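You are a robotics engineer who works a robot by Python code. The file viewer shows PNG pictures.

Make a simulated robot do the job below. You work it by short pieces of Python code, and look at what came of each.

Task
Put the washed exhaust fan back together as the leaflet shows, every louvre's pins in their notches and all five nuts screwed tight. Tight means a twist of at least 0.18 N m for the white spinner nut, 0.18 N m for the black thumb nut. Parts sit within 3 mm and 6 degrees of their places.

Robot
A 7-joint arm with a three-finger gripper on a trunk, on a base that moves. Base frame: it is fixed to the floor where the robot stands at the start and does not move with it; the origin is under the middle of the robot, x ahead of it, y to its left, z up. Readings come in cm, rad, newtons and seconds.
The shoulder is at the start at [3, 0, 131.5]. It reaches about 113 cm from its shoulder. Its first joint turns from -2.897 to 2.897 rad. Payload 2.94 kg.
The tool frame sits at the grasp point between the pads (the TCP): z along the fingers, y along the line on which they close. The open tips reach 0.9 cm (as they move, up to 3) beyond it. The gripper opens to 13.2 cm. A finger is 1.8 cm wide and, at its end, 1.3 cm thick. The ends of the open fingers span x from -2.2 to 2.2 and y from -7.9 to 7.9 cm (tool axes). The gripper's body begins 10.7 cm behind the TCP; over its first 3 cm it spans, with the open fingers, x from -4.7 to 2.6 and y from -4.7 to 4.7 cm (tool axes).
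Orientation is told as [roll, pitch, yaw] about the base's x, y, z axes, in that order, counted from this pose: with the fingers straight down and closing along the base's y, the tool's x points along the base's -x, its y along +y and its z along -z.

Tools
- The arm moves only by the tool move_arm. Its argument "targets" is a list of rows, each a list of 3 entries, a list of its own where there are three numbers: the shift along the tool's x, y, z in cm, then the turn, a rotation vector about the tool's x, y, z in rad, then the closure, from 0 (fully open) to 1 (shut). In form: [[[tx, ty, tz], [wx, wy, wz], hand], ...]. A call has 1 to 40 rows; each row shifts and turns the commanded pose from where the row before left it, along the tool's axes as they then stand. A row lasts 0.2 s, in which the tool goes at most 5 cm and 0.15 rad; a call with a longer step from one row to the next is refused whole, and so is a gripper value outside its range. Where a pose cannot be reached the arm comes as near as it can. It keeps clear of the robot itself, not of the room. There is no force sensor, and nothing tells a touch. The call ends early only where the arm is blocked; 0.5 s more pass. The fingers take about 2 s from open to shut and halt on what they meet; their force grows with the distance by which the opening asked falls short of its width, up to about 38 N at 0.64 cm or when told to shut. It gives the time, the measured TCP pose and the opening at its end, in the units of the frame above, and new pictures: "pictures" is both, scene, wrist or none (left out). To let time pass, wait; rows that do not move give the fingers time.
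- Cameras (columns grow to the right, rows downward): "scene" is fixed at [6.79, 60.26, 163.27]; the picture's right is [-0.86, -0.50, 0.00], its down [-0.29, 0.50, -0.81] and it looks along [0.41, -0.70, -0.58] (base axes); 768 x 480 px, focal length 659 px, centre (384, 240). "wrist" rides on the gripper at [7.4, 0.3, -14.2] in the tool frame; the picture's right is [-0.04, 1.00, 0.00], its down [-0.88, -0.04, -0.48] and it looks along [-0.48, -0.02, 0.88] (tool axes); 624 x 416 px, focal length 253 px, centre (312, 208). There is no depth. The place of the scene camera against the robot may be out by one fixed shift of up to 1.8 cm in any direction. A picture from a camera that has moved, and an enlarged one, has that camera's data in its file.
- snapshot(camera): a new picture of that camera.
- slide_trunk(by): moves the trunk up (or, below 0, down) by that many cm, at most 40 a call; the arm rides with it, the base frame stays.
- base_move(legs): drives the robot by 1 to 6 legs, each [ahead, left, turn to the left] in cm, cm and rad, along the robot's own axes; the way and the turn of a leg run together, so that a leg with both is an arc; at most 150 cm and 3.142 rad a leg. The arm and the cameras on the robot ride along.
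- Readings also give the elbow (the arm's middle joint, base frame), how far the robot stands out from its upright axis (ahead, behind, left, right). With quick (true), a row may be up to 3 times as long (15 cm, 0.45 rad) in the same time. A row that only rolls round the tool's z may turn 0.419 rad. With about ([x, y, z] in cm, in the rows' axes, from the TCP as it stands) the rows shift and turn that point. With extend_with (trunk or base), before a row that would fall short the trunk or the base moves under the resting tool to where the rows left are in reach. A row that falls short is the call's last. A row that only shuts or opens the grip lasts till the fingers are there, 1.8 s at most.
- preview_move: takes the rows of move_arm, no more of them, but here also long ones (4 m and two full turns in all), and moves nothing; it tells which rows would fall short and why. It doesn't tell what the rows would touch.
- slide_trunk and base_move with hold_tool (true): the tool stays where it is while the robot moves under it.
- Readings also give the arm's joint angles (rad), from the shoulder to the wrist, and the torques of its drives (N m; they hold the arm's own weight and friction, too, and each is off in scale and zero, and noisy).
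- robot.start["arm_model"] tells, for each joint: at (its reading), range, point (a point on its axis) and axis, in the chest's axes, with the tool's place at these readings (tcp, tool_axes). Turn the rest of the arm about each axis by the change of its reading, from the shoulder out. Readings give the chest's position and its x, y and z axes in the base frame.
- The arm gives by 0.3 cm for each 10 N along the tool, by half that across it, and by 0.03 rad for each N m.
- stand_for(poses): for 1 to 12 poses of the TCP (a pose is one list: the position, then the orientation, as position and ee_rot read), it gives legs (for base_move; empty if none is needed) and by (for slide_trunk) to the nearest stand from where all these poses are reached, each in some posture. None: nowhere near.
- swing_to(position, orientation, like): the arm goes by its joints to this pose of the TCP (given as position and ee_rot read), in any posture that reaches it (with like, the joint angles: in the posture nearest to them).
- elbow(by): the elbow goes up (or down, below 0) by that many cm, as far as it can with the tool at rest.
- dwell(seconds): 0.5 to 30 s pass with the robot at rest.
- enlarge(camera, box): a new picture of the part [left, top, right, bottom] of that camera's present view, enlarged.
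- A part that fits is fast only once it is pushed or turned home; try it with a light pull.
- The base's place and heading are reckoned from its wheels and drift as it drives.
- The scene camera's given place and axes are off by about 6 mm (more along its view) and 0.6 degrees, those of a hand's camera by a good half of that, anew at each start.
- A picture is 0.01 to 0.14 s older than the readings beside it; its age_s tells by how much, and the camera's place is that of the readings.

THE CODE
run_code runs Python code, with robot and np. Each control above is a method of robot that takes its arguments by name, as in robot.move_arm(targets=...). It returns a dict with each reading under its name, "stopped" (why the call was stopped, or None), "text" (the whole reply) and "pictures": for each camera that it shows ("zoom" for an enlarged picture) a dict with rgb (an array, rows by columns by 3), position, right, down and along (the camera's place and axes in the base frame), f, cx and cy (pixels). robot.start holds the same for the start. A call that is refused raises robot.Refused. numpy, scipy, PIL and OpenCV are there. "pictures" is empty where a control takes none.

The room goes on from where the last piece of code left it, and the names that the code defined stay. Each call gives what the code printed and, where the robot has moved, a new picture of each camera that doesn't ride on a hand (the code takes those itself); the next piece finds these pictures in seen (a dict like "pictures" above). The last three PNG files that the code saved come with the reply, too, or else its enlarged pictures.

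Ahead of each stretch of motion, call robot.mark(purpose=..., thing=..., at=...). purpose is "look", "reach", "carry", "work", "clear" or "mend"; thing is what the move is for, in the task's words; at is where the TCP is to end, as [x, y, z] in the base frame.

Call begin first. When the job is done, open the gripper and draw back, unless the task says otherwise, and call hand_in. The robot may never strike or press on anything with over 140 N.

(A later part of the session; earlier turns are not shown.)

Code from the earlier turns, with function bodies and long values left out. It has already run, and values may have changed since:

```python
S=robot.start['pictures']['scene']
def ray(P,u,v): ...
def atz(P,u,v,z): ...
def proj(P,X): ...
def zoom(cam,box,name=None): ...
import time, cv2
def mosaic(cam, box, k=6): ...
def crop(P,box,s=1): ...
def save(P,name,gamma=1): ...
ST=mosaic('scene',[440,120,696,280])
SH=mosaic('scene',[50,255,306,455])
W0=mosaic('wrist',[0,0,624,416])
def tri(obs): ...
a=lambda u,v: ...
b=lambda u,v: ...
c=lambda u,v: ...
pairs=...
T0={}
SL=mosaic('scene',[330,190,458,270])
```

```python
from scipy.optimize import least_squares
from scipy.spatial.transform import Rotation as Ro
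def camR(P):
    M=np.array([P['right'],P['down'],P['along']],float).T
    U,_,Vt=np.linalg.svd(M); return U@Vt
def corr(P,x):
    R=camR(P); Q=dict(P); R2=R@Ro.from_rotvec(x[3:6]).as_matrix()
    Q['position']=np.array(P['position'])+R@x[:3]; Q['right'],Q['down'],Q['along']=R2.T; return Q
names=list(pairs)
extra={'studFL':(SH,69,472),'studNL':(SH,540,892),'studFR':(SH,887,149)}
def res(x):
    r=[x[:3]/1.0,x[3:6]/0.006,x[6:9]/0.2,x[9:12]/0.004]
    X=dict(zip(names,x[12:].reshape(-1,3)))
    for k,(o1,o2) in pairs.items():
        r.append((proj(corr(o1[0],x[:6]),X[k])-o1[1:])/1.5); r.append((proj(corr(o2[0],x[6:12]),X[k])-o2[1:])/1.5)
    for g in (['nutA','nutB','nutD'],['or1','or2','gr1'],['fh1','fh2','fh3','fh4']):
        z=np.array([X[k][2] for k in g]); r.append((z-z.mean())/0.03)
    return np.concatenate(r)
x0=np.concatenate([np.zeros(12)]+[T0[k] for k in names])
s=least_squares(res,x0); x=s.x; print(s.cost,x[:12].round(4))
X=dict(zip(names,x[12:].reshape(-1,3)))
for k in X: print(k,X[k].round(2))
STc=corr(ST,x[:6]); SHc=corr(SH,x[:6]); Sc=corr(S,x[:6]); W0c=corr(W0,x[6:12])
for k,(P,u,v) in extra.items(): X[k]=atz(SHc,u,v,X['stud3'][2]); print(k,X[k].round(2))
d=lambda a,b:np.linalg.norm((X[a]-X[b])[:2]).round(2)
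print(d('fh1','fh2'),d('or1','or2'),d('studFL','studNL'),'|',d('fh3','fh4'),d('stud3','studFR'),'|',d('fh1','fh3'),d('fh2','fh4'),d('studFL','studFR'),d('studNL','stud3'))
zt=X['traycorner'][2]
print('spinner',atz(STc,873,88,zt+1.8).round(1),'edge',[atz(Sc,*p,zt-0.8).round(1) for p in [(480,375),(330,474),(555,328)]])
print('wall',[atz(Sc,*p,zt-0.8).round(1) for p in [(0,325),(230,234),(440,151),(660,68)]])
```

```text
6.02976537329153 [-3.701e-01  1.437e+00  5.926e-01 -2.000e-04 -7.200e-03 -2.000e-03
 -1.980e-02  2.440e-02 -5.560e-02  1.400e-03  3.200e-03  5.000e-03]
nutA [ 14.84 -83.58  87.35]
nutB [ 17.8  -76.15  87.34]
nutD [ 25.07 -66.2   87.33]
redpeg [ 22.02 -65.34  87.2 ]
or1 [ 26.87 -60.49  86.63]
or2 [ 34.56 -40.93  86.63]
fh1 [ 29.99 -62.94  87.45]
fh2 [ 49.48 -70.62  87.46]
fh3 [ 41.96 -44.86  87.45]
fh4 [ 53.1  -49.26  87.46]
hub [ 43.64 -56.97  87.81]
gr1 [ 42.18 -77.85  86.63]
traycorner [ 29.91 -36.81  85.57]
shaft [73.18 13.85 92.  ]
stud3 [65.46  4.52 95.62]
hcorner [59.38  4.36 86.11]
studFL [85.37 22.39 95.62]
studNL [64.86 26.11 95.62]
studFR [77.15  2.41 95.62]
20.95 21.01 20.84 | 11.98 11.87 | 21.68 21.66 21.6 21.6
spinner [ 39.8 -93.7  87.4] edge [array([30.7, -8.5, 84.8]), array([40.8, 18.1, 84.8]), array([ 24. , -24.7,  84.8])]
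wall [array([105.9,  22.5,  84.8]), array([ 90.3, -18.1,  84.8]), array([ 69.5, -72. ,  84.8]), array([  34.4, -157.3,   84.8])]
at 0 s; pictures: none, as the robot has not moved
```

```python
th=np.radians(-21.0); nv=np.array([np.cos(th),np.sin(th),0]); tv=np.array([-np.sin(th),np.cos(th),0])
def nt(p): p=np.array(p); return np.array([p@nv,p@tv,p[2]]).round(2)
def ortho(P,c,z,yaw,w,h,ppc=40,grid=1.0):
    # top view on plane z: picture up = direction yaw, right = yaw-90deg
    f=np.array([np.cos(yaw),np.sin(yaw),0]); r=np.array([np.sin(yaw),-np.cos(yaw),0])
    W,H=int(w*ppc),int(h*ppc)
    uu,vv=np.meshgrid((np.arange(W)+.5-W/2)/ppc,(np.arange(H)+.5-H/2)/ppc)
    Xw=np.array([c[0],c[1],z])+uu[...,None]*r-vv[...,None]*f
    uv=proj(P,Xw).astype(np.float32)-0.5
    im=cv2.remap(P['rgb'],uv[...,0],uv[...,1],cv2.INTER_CUBIC)
    back=lambda u,v:np.array([c[0],c[1],z])+(u-W/2)/ppc*r-(v-H/2)/ppc*f
    fwd=lambda X:np.stack([(np.array(X)[...,:2]-np.array(c[:2]))@r[:2]*ppc+W/2,-(np.array(X)[...,:2]-np.array(c[:2]))@f[:2]*ppc+H/2],-1)
    return dict(rgb=im,back=back,fwd=fwd)
O=ortho(STc,(33,-66),85.8,th,56,42,26); save(O,'a.png',0.8)
# leaflet: bottom corners on the counter, top corners from a rectangle constraint
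BL=atz(Sc,278.5,320,84.8); BR=atz(Sc,457.5,232,84.8); print(nt(BL),nt(BR))
e=(BR-BL)/np.linalg.norm(BR-BL)
for B,uv in ((BL,(216.5,151)),(BR,(413,88))):
    o,d_=ray(Sc,*uv); s_=((B-o)@e)/(d_@e); print('top',nt(o+s_*d_))
W0n=corr(robot.start['pictures']['wrist'],x[6:12])
print('floor',[nt(atz(W0n,*p,0)) for p in [(277,70),(268,80),(80,35),(365,65),(420,130),(575,177),(537,193),(624,235)]])
print('edge',[nt(atz(W0n,*p,84.8)) for p in [(0,70),(200,131),(400,194),(600,260)]])
print('jar',nt(atz(Sc,150,470,95)),nt(atz(Sc,150,470,100)))
save(crop(W0,[0,0,3744,1700],0.4),'b.png',0.8)
```

```text
[62.23 21.11 84.8 ] [ 62.31 -21.31  84.8 ]
top [ 76.72  21.14 111.42]
top [ 77.22 -21.28 111.06]
floor [array([ 22.29, -61.08,   0.  ]), array([ 27.29, -63.86,   0.  ]), array([  35.5 , -140.64,    0.  ]), array([  8.5 , -25.61,   0.  ]), array([25.17, 10.77,  0.  ]), array([ 20.76, 101.1 ,   0.  ]), array([34.7 , 88.59,  0.  ]), array([ 40.9 , 158.23,   0.  ])]
edge [array([ 31.78, -88.1 ,  84.8 ]), array([ 31.44, -60.78,  84.8 ]), array([ 31.37, -26.19,  84.8 ]), array([31.89, 19.8 , 84.8 ])]
jar [38.95 51.41 95.  ] [ 34.89  51.99 100.  ]
at 0 s; pictures: a.png, b.png
```

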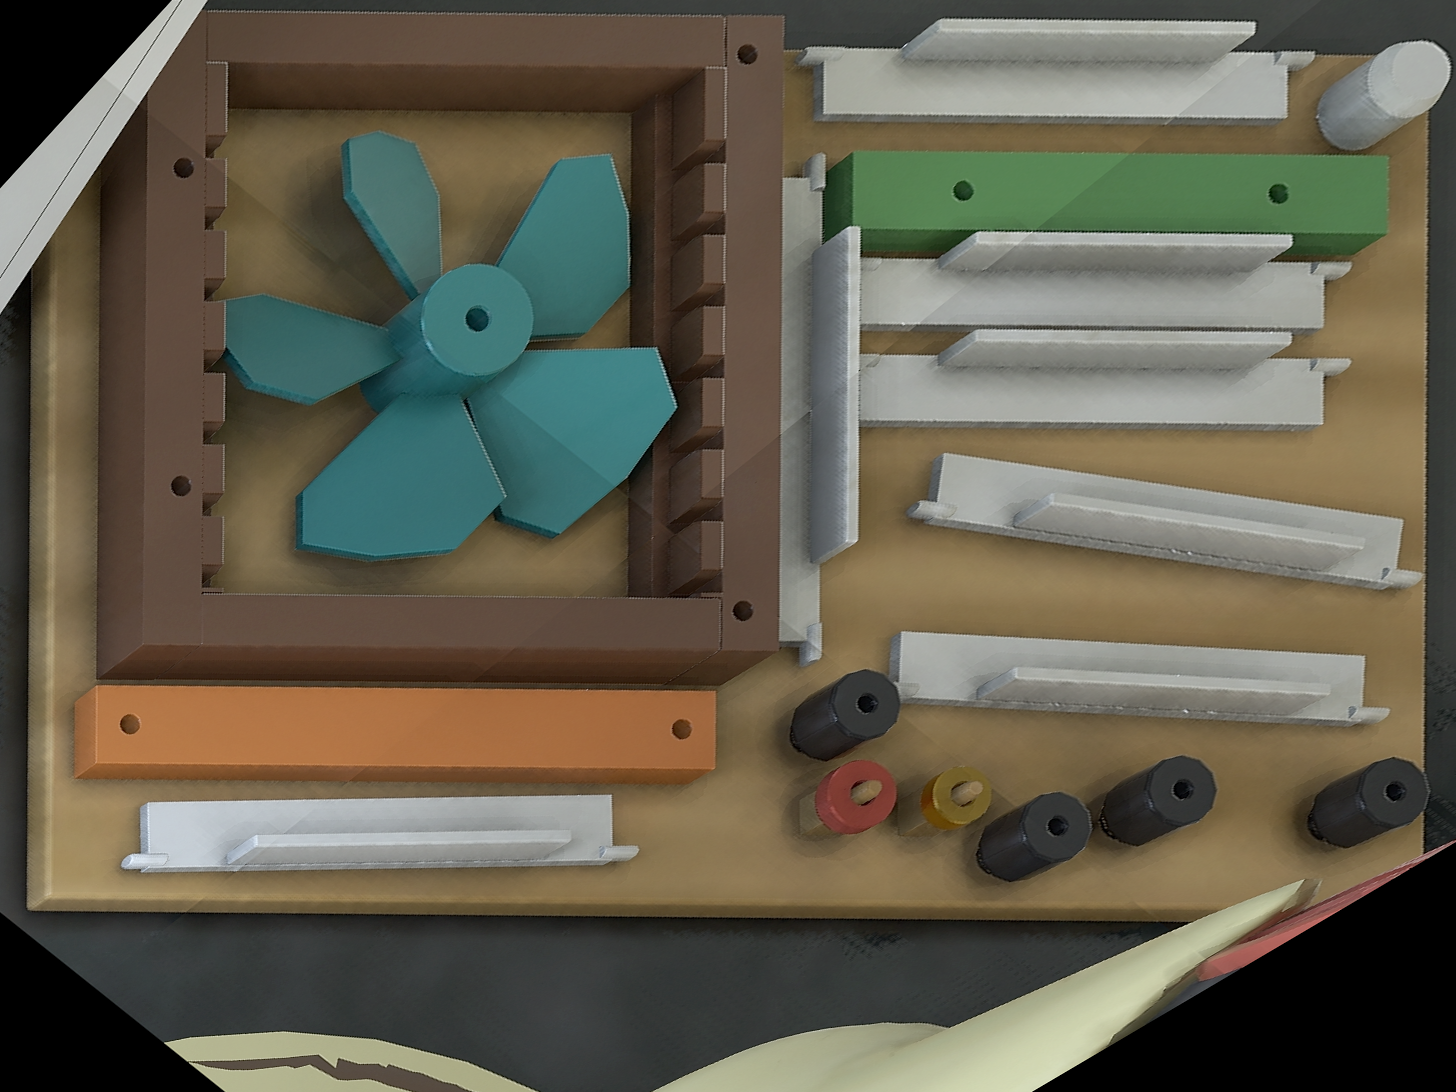

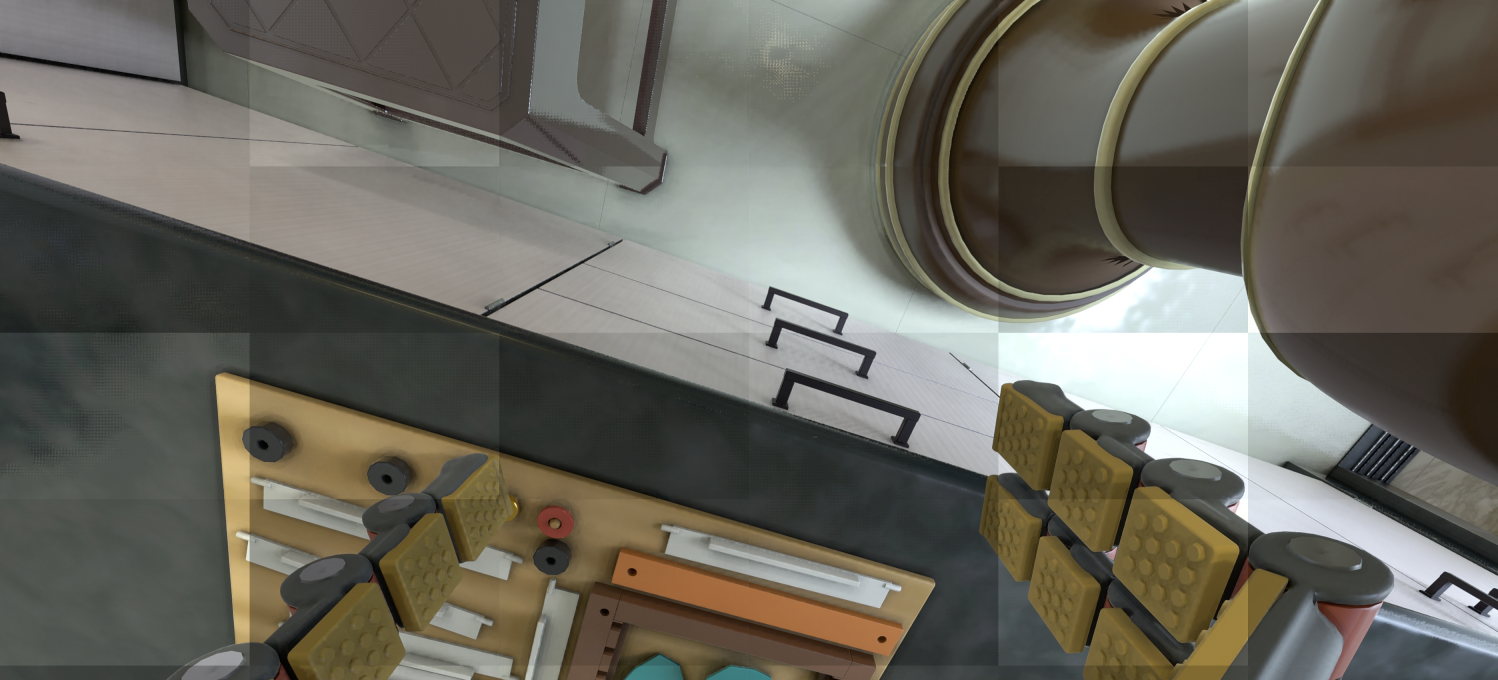

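```python
def grid(O,c,yaw,w,h,step=1):
    im=O['rgb'].copy(); H,W=im.shape[:2]; ppc=W/w
    for i in range(-int(w/2/step),int(w/2/step)+1):
        for j in range(-int(h/2/step),int(h/2/step)+1):
            cv2.drawMarker(im,(int(W/2+i*step*ppc),int(H/2+j*step*ppc)),(0,255,0) if (i or j) else (255,255,0),cv2.MARKER_CROSS,7,1)
    return im
c0=X['redpeg']
O1=ortho(STc,c0-3*tv,87.0,th,18,11,70); O2=ortho(W0c,c0-3*tv,87.0,th,18,11,70)
save(np.vstack([grid(O1,c0,th,18,11),grid(O2,c0,th,18,11)]),'a.png',0.8)
save(crop(ST,[990,380,1400,600],3.5),'b.png',0.8)
save(crop(W0,[2400,900,3100,1700],1.5),'c.png',0.8)
```

```text
at 0 s; pictures: a.png, b.png, c.png
```

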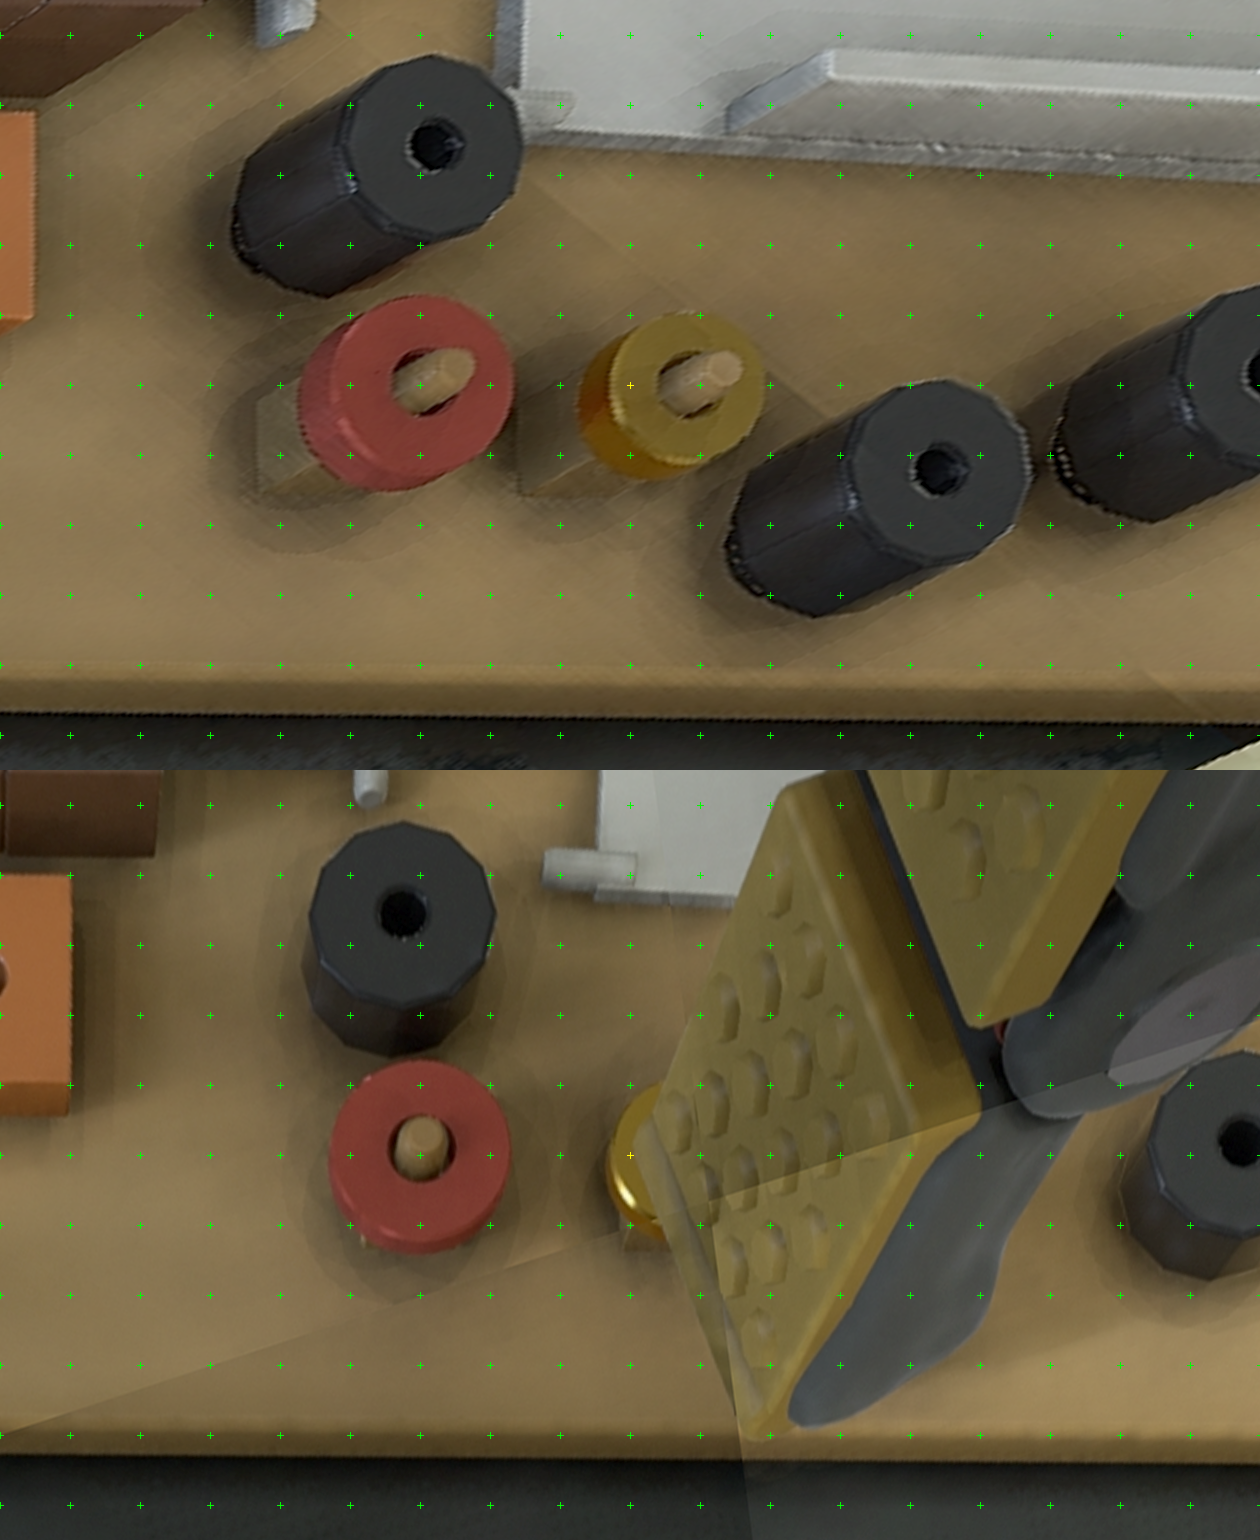

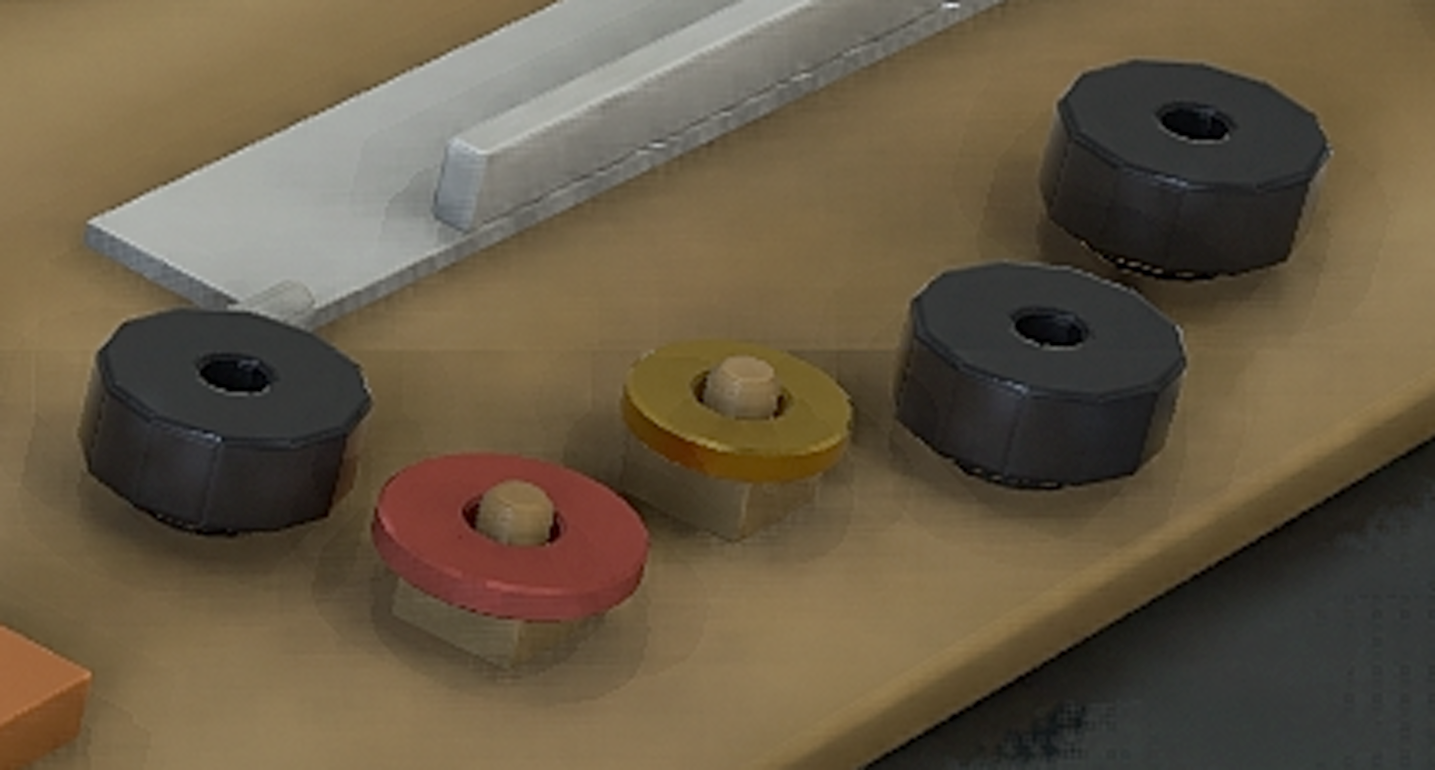

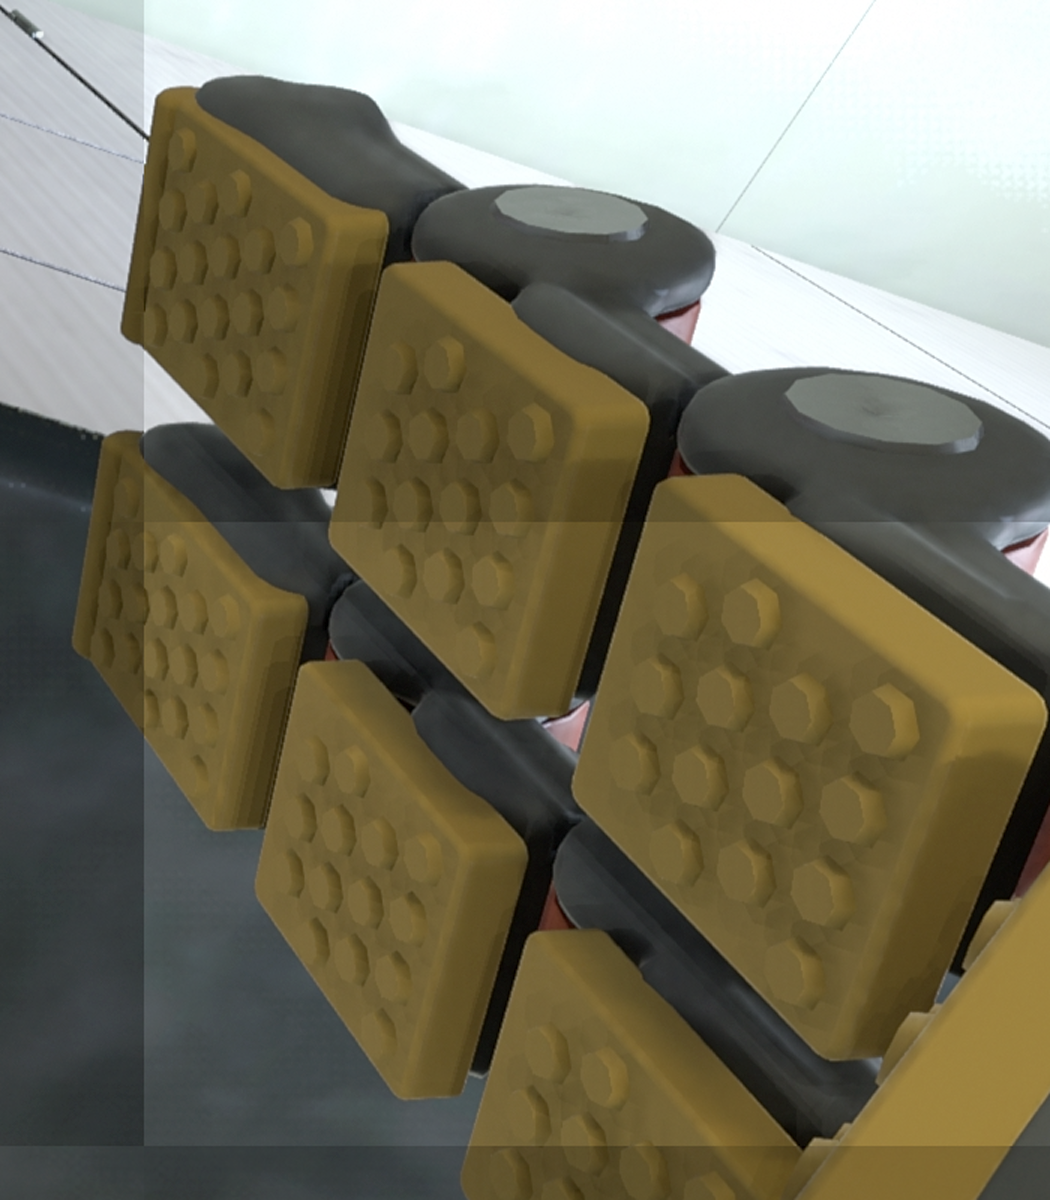

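```python
R0=np.diag([-1.,1,-1])
def Rq(q): return Ro.from_rotvec([q[3],q[4],0]).as_matrix()@Ro.from_rotvec([0,0,q[5]]).as_matrix()@R0
def Rread(r): return Ro.from_euler('xyz',r['ee_rot']).as_matrix()@R0
def qread(r,yawref=0):
    M=Rread(r)@R0; z=M[:,2]; ax=np.cross([0,0,1],z); s=np.linalg.norm(ax); rv=ax/s*np.arcsin(s) if s>1e-9 else np.zeros(3)
    Y=Ro.from_rotvec(-rv).as_matrix()@M; y=np.arctan2(Y[1,0],Y[0,0]); y+=2*np.pi*np.round((yawref-y)/2/np.pi)
    return np.array(list(r['position'])+[rv[0],rv[1],y])
Q=np.append(qread(robot.start),0.0); LAST=robot.start; LOG=[]
def prof(t,T,ta):
    t=np.clip(t,0,T); ta=min(ta,T/2); v=1/(T-ta)
    f=lambda s:v*(s/2-ta/(2*np.pi)*np.sin(np.pi*s/ta))
    return np.where(t<ta,f(t),np.where(t>T-ta,1-f(T-t),v*(t-ta/2)))
def seg(p=None,z=None,yaw=None,tilt=None,c=None,v=22,w=0.68,ov=0.0,ta=0.6,T=None,dp=None,start=None):
    return dict(p=p,z=z,yaw=yaw,tilt=tilt,c=c,v=v,w=w,ov=ov,ta=ta,T=T,dp=dp,start=start)
def plan(segs,q0=None):
    q=(Q if q0 is None else q0).copy(); qs=q.copy(); L=[]; tend=0
    for s in segs:
        n=q.copy()
        if s['p'] is not None: n[:len(s['p'])]=s['p']
        if s['dp'] is not None: n[:3]+=s['dp']
        if s['z'] is not None: n[2]=s['z']
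        if s['yaw'] is not None: n[5]=s['yaw']
        if s['tilt'] is not None: n[3:5]=s['tilt']
        if s['c'] is not None: n[6]=s['c']
        d=n-q; Tc=max(np.linalg.norm(d[:3])/s['v'],np.linalg.norm(d[3:6])/s['w'],abs(d[6])*2.0,0.05)
        ta=min(s['ta'],max(Tc,0.25)); T=max(Tc+ta,s['T'] or 0)
        t0=max(0,tend-s['ov']) if s['start'] is None else s['start']
        L.append((t0,T,ta,d)); tend=max(tend,t0+T); q=n
    N=int(np.ceil(tend/0.2-1e-6))
    while True:
        t=np.arange(1,N+1)/N*tend
        P=qs+sum(prof(t-t0,T,ta)[:,None]*d for t0,T,ta,d in L)
        rows=torows(P,qs)
        if max(np.linalg.norm(r[0]) for r in rows)<4.98 and max(np.linalg.norm(r[1]) for r in rows)<0.149: return P
        N+=1
def torows(P,q0):
    rows=[];a=q0
    for b in P:
        Ra,Rb=Rq(a),Rq(b)
        rows.append([(Ra.T@(b[:3]-a[:3])).round(5).tolist(),Ro.from_matrix(Ra.T@Rb).as_rotvec().round(6).tolist(),float(np.clip(b[6],0,1))]); a=b
    return rows
def report(r):
    global LAST; LAST=r; m=qread(r,Q[5]); LOG.append((Q.copy(),{k:v for k,v in r.items() if k not in('pictures','text')}))
    print('t',r['time_s'],'pos',m[:3],'err',(m-Q[:6])[:3].round(2),(m-Q[:6])[3:].round(4),'gap',r['finger_gap'],'stop',r['stopped'])
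    print('   J',r['joint angles'],'tau',r['joint torques'],'chest',r['chest position'])
def run(P):
    global Q
    for i in range(0,len(P),40):
        r=robot.move_arm(targets=torows(P[i:i+40],Q)); Q=np.array(P[i:i+40][-1]).copy(); report(r)
        if r['stopped']: print(r['text']); break
    return r
def go(*segs): return run(plan(segs))
def prev(*segs):
    P=plan(segs); print(len(P),'rows'); k=int(np.ceil(len(P)/40)); PP=P[::-1][::k][::-1]
    print(robot.preview_move(targets=torows(PP,Q))['text']); return P
def gap2c(g): return 1-g/13.2
red=np.array([22.02,-65.34,87.0])
yr=np.radians(-9)
P=prev(seg(p=[red[0],red[1],96.5],yaw=yr,tilt=[0,0],c=gap2c(3.4),v=18))
robot.mark(purpose='reach',thing='red washer',at=[red[0],red[1],89.3])
r=run(P); print(r['text'])
```

```text
11 rows
every row is in reach
t 4.0 pos [ 21.86 -65.22  96.56] err [-0.16  0.12  0.06] [-0.0005  0.0031  0.0041] gap 3.39 stop None
   J [1.288, 0.73, 0.468, 1.236, -0.005, 0.705, -1.129] tau [1.06, -34.66, -23.06, -11.0, -0.05, 0.27, -0.01] chest [0.28, -0.6, 131.34]
time_s: 4.0
position: [21.86, -65.22, 96.56]
ee_rot: [-0.001, 0.003, -0.153]
finger_gap: 3.39
joint angles: [1.288, 0.73, 0.468, 1.236, -0.005, 0.705, -1.129]
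joint torques: [1.06, -34.66, -23.06, -11.0, -0.05, 0.27, -0.01]
elbow: [13.49, -35.73, 152.49]
joints allow a turn about the tool's z of: [4.014, -1.745]
trunk travel left (down, up): [-37.9, 16.1]
robot x, y, heading: [-0.07, -0.28, -0.002]
stands out: [27.4, 27.0, 27.0, 71.3]
chest position: [0.28, -0.6, 131.34]
chest axes: [[1.0, 0.0, -0.002], [0.0, 1.0, 0.0045], [0.002, -0.0045, 1.0]]
at 4 s; pictures: scene
```

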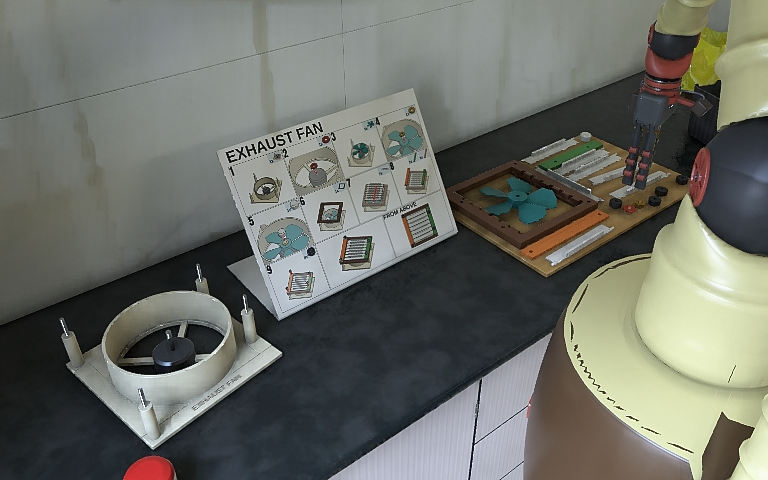

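```python
V={}
def shot(name,box=(0,0,624,416)):
    P=mosaic('wrist',box); P['read']={k:v for k,v in LAST.items() if k not in('pictures','text')}; P['Q']=Q.copy(); P['stand']=STAND; V[name]=P; return P
STAND=0
W0['read']={k:v for k,v in robot.start.items() if k not in('pictures','text')}; W0['stand']=0; V['w0']=W0
W1=shot('w1'); save(crop(W1,[0,0,3744,2496],0.4),'a.png',0.8)
save(crop(W1,[1300,700,2500,1900]),'b.png',0.8)
S1=mosaic('scene',[600,60,728,220]); save(crop(S1,[0,0,768,960],1.3),'c.png',0.7)
for P in (W0,W1):
    Rt=Rread(P['read']); print((Rt.T@(P['position']-np.array(P['read']['position']))).round(3),Ro.from_matrix(Rt.T@camR(P)).as_rotvec().round(4))
```

```text
[  7.484   0.372 -14.101] [-0.38   -0.4017  1.5763]
[  7.432   0.334 -14.228] [-0.3792 -0.3985  1.5798]
at 4 s; pictures: a.png, b.png, c.png
```

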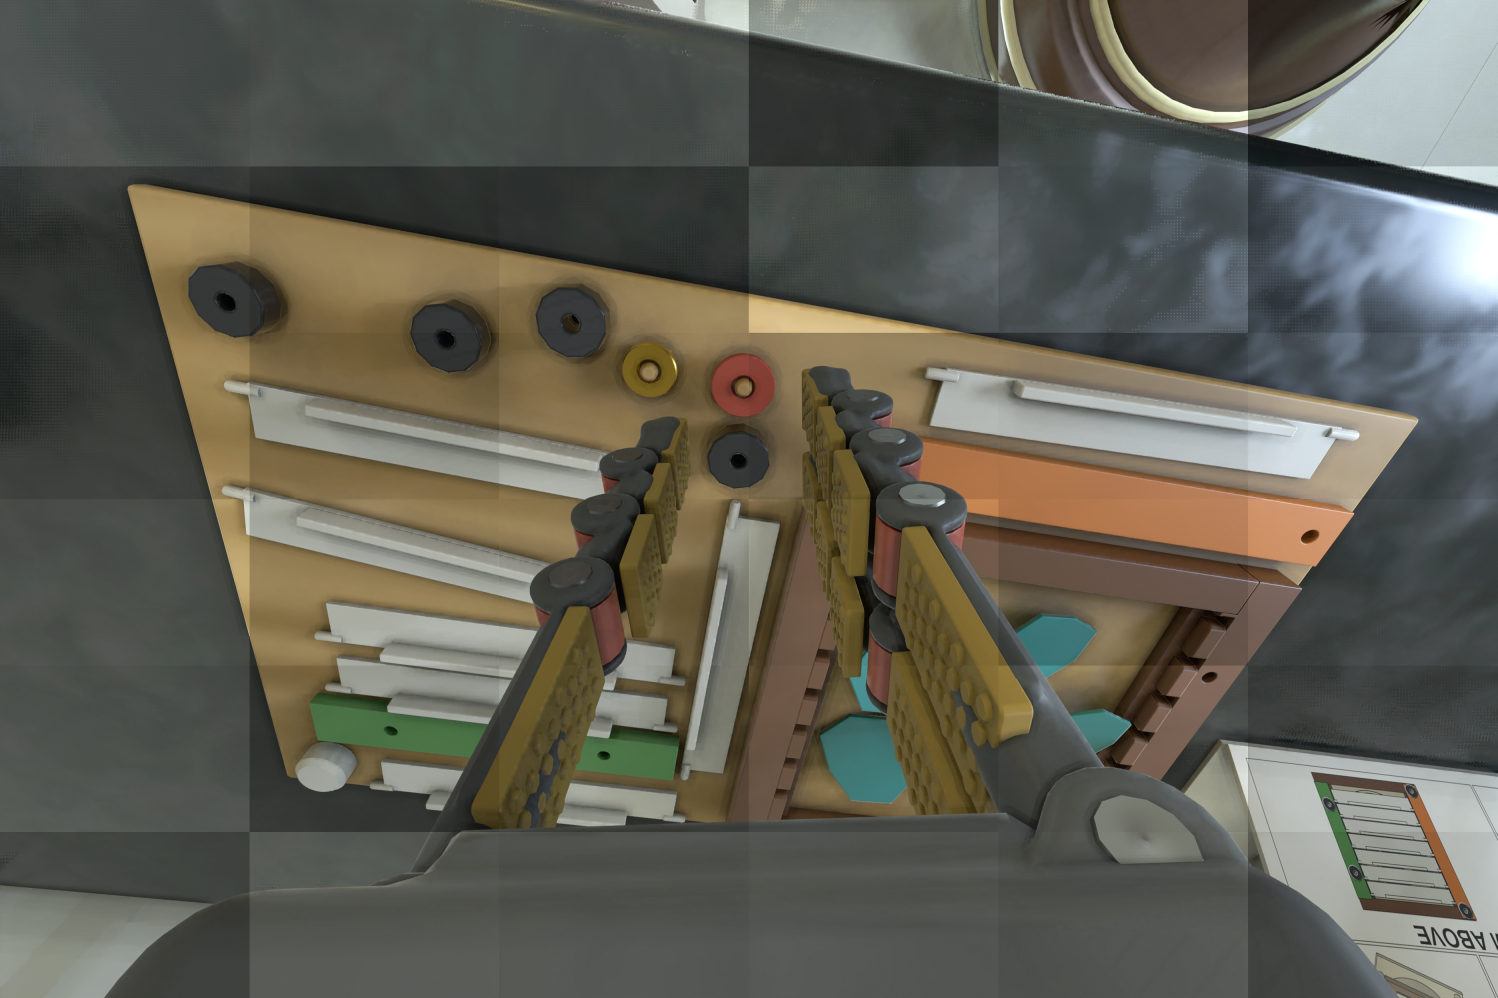

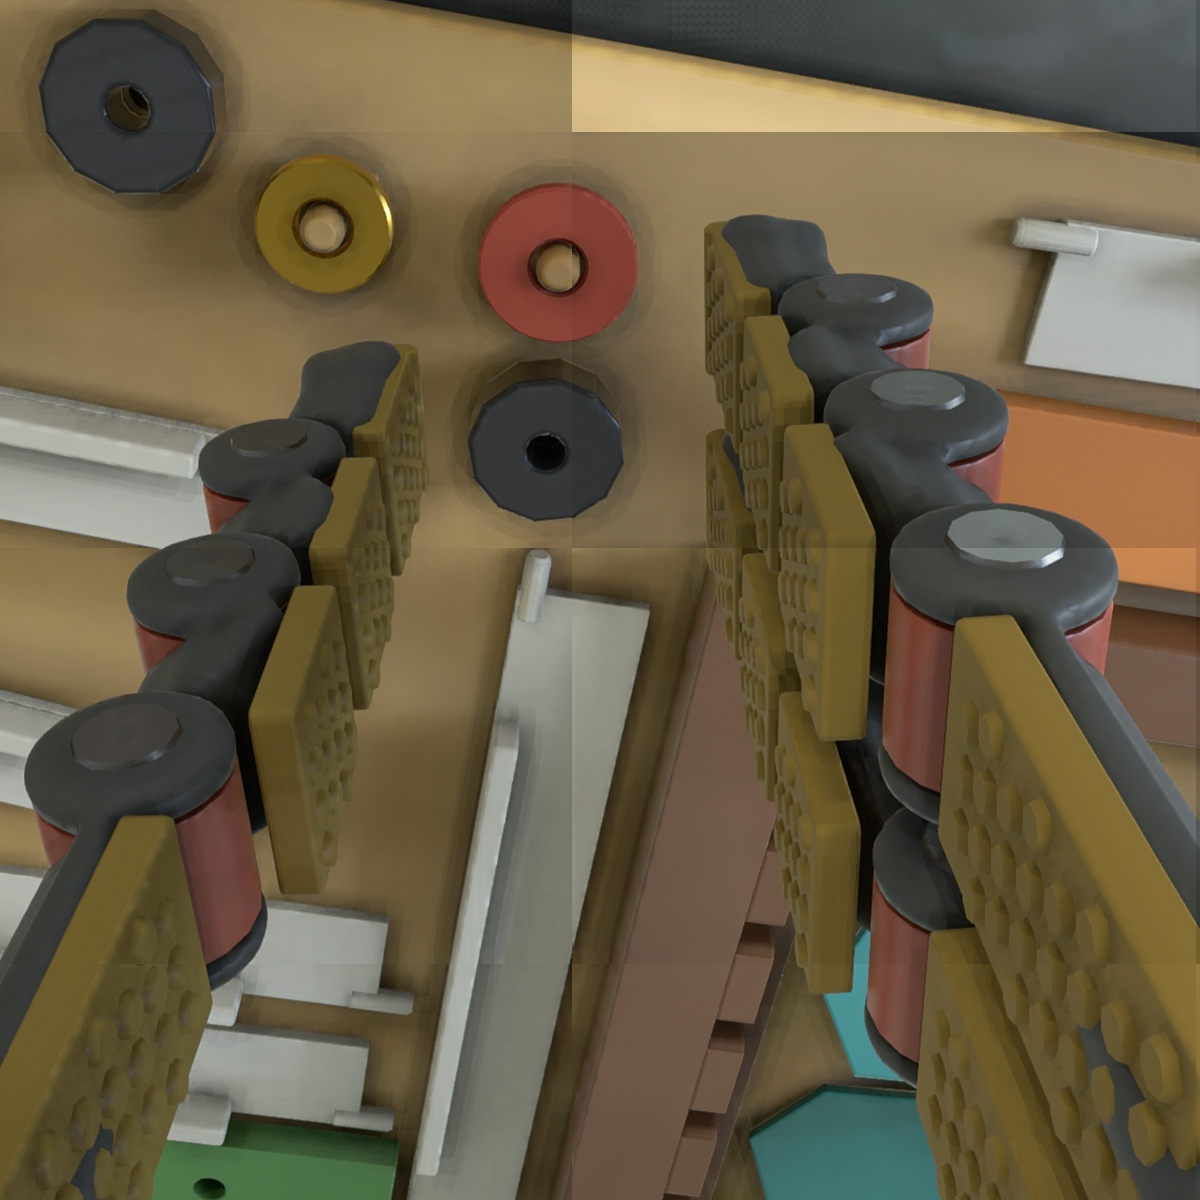

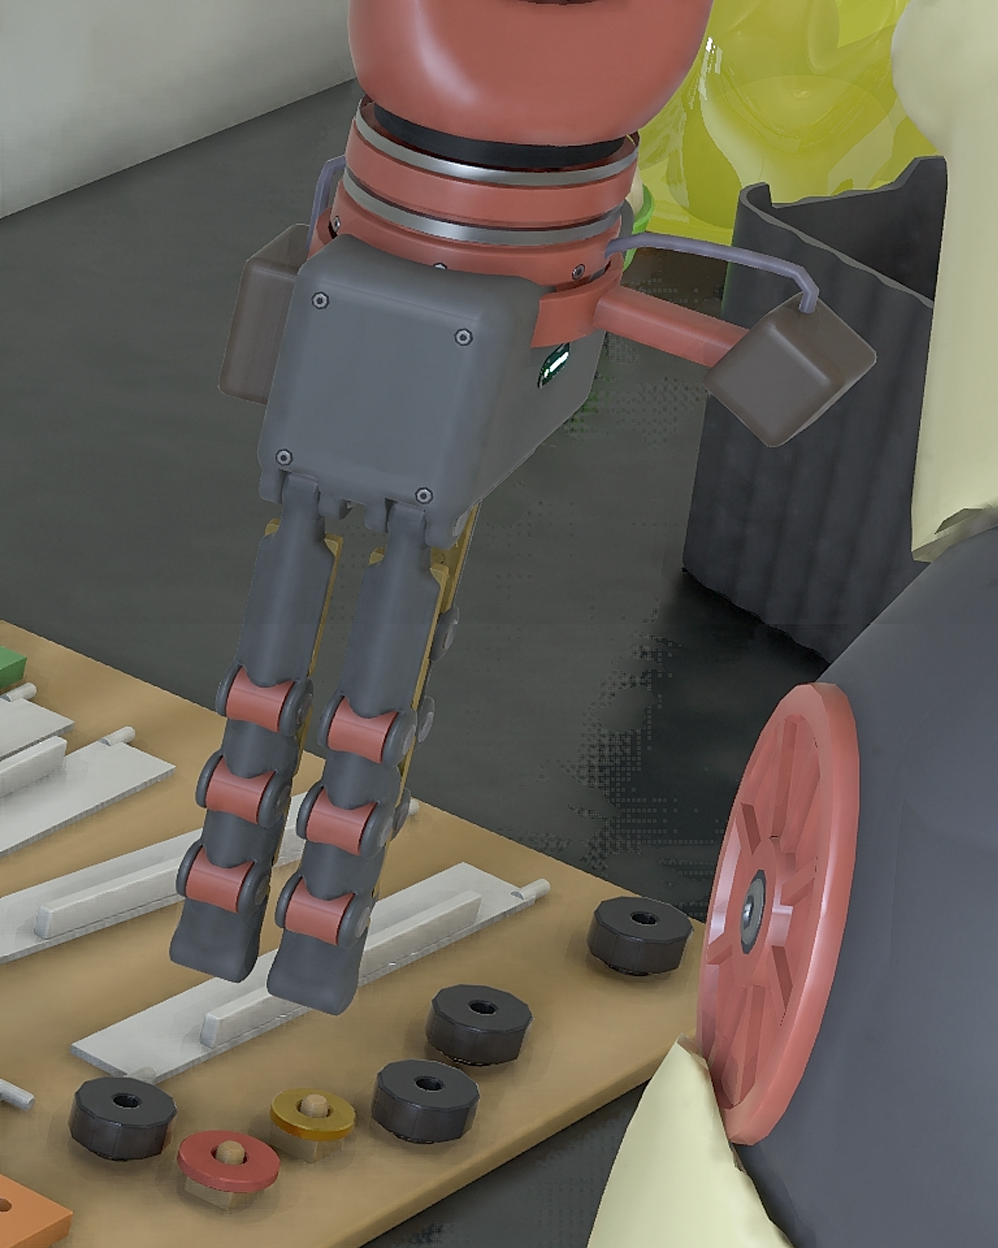

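```python
from scipy.ndimage import map_coordinates,gaussian_filter1d
def samp(P,Xw):
    uv=proj(P,Xw)-0.5; sh=uv.shape[:-1]; uv=uv.reshape(-1,2)
    l,t=np.maximum(np.floor(uv.min(0)).astype(int)-3,0); r_,b=np.ceil(uv.max(0)).astype(int)+4
    sub=P['rgb'][t:b,l:r_].astype(np.float32)
    return np.stack([map_coordinates(sub[...,k],[uv[:,1]-t,uv[:,0]-l],order=1,mode='nearest') for k in range(3)],-1).reshape(sh+(3,))
DBG=[]
def fitc(P,c,r0,w=0.15,arc=None,fixr=False,sign=0,label='',show=True,it=3,ax=None):
    c=np.array(c,float); r=r0
    an=np.radians(np.arange(0,360,4.) if arc is None else np.concatenate([np.arange(a,b,3.) for a,b in arc]))
    e1,e2=(np.array([1.,0,0]),np.array([0,1.,0])) if ax is None else ax
    dr=np.cos(an)[:,None]*e1+np.sin(an)[:,None]*e2
    pp=np.linalg.norm(c-P['position'])/P['f']
    for k in range(it):
        ww=w if k==0 else max(w*0.55,2.5*pp)
        rr=np.arange(max(r-ww,0.02),r+ww,pp/3)
        I=np.log(samp(P,c+rr[None,:,None]*dr[:,None,:])+25)
        G=gaussian_filter1d(I,3,axis=1,order=1,mode='nearest')
        g=np.linalg.norm(G,axis=2) if sign==0 else sign*G.sum(2)
        i=g.argmax(1); pts=c+rr[i][:,None]*dr; wt=np.sqrt(np.clip(g.max(1)/np.median(g.max(1)),0.05,1.5))
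        f=lambda x:(np.linalg.norm(pts-(c+x[0]*e1+x[1]*e2),axis=1)-(r0 if fixr else x[2]))*wt
        s=least_squares(f,[0,0,r],loss='cauchy',f_scale=pp*0.6); c=c+s.x[0]*e1+s.x[1]*e2; r=r0 if fixr else s.x[2]
    if show:
        a2=np.radians(np.arange(0,360,5.)); ring=c+r*(np.cos(a2)[:,None]*e1+np.sin(a2)[:,None]*e2)
        uv=proj(P,c); h=max(np.abs(proj(P,ring)-uv).max()*1.5,12)
        l,t=uv-h; sc=240/(2*h); M=np.array([[sc,0,-(l-0.5)*sc-0.5],[0,sc,-(t-0.5)*sc-0.5]])
        im=cv2.warpAffine(P['rgb'],M,(240,240),flags=cv2.INTER_CUBIC); im=(255*(im/255.)**0.7).astype(np.uint8)
        for p_ in (proj(P,ring[::2])-[l,t])*sc: cv2.circle(im,(int(p_[0]),int(p_[1])),1,(0,255,0),-1)
        cv2.putText(im,f'{label} r{r:.3f}',(2,14),0,0.45,(255,255,0),1); DBG.append(im)
    return c,r,np.median(np.abs(s.fun))
def dbg(name='d.png',n=6):
    global DBG
    if not DBG: return
    while len(DBG)%n and len(DBG)>n: DBG.append(np.zeros_like(DBG[0]))
    save(np.vstack([np.hstack(DBG[i:i+n]) for i in range(0,len(DBG),n)]),name); DBG=[]
ST['stand']=SH['stand']=S1['stand']=-1
V['ST']=ST; V['SH']=SH; V['S1']=S1
OBS={}
def addc(vn,pn,uv,z,r0,w=0.12,**k):
    P=V[vn]; c,r,e=fitc(P,atz(P,*uv,z),r0,w,label=vn+' '+pn,**k); OBS[(vn,pn)]=proj(P,c); return r
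rad={'nutA':.35,'nutB':.35,'nutD':.35,'or1':.36,'or2':.36,'fh1':.36,'fh2':.36,'fh3':.36,'fh4':.36,'hub':.43,'gr1':.36}
for k,r_ in rad.items():
    addc('ST',k,pairs[k][0][1:],X[k][2]+1.2,r_); addc('w0',k,pairs[k][1][1:],X[k][2],r_)
addc('ST','nutC',(1289,474),88.5,.35); addc('ST','gr2',(886,161),87.8,.36)
for k,uv,z,r_ in [('nutA',(226,301),87.33,.35),('nutB',(445,339),87.33,.35),('nutC',(571,322),87.33,.35),('nutD',(738,460),87.33,.35),('or2',(1309,536),86.63,.36),('fh3',(1209,677),87.45,.36),('gr1',(603,755),86.63,.36),('gr2',(391,730),86.63,.36)]:
    addc('w1',k,np.array(uv)*2.5,z,r_)
addc('w1','red',(1858,966),86.9,.46); addc('w1','brass',(1623,928),86.9,.46)
addc('w0','red',(1387,1309),86.9,.46); addc('ST','red',(1137,529),88,.46);addc('ST','brass',(1201,493),88,.46)
dbg()
```

```text
at 4 s; pictures: d.png
```

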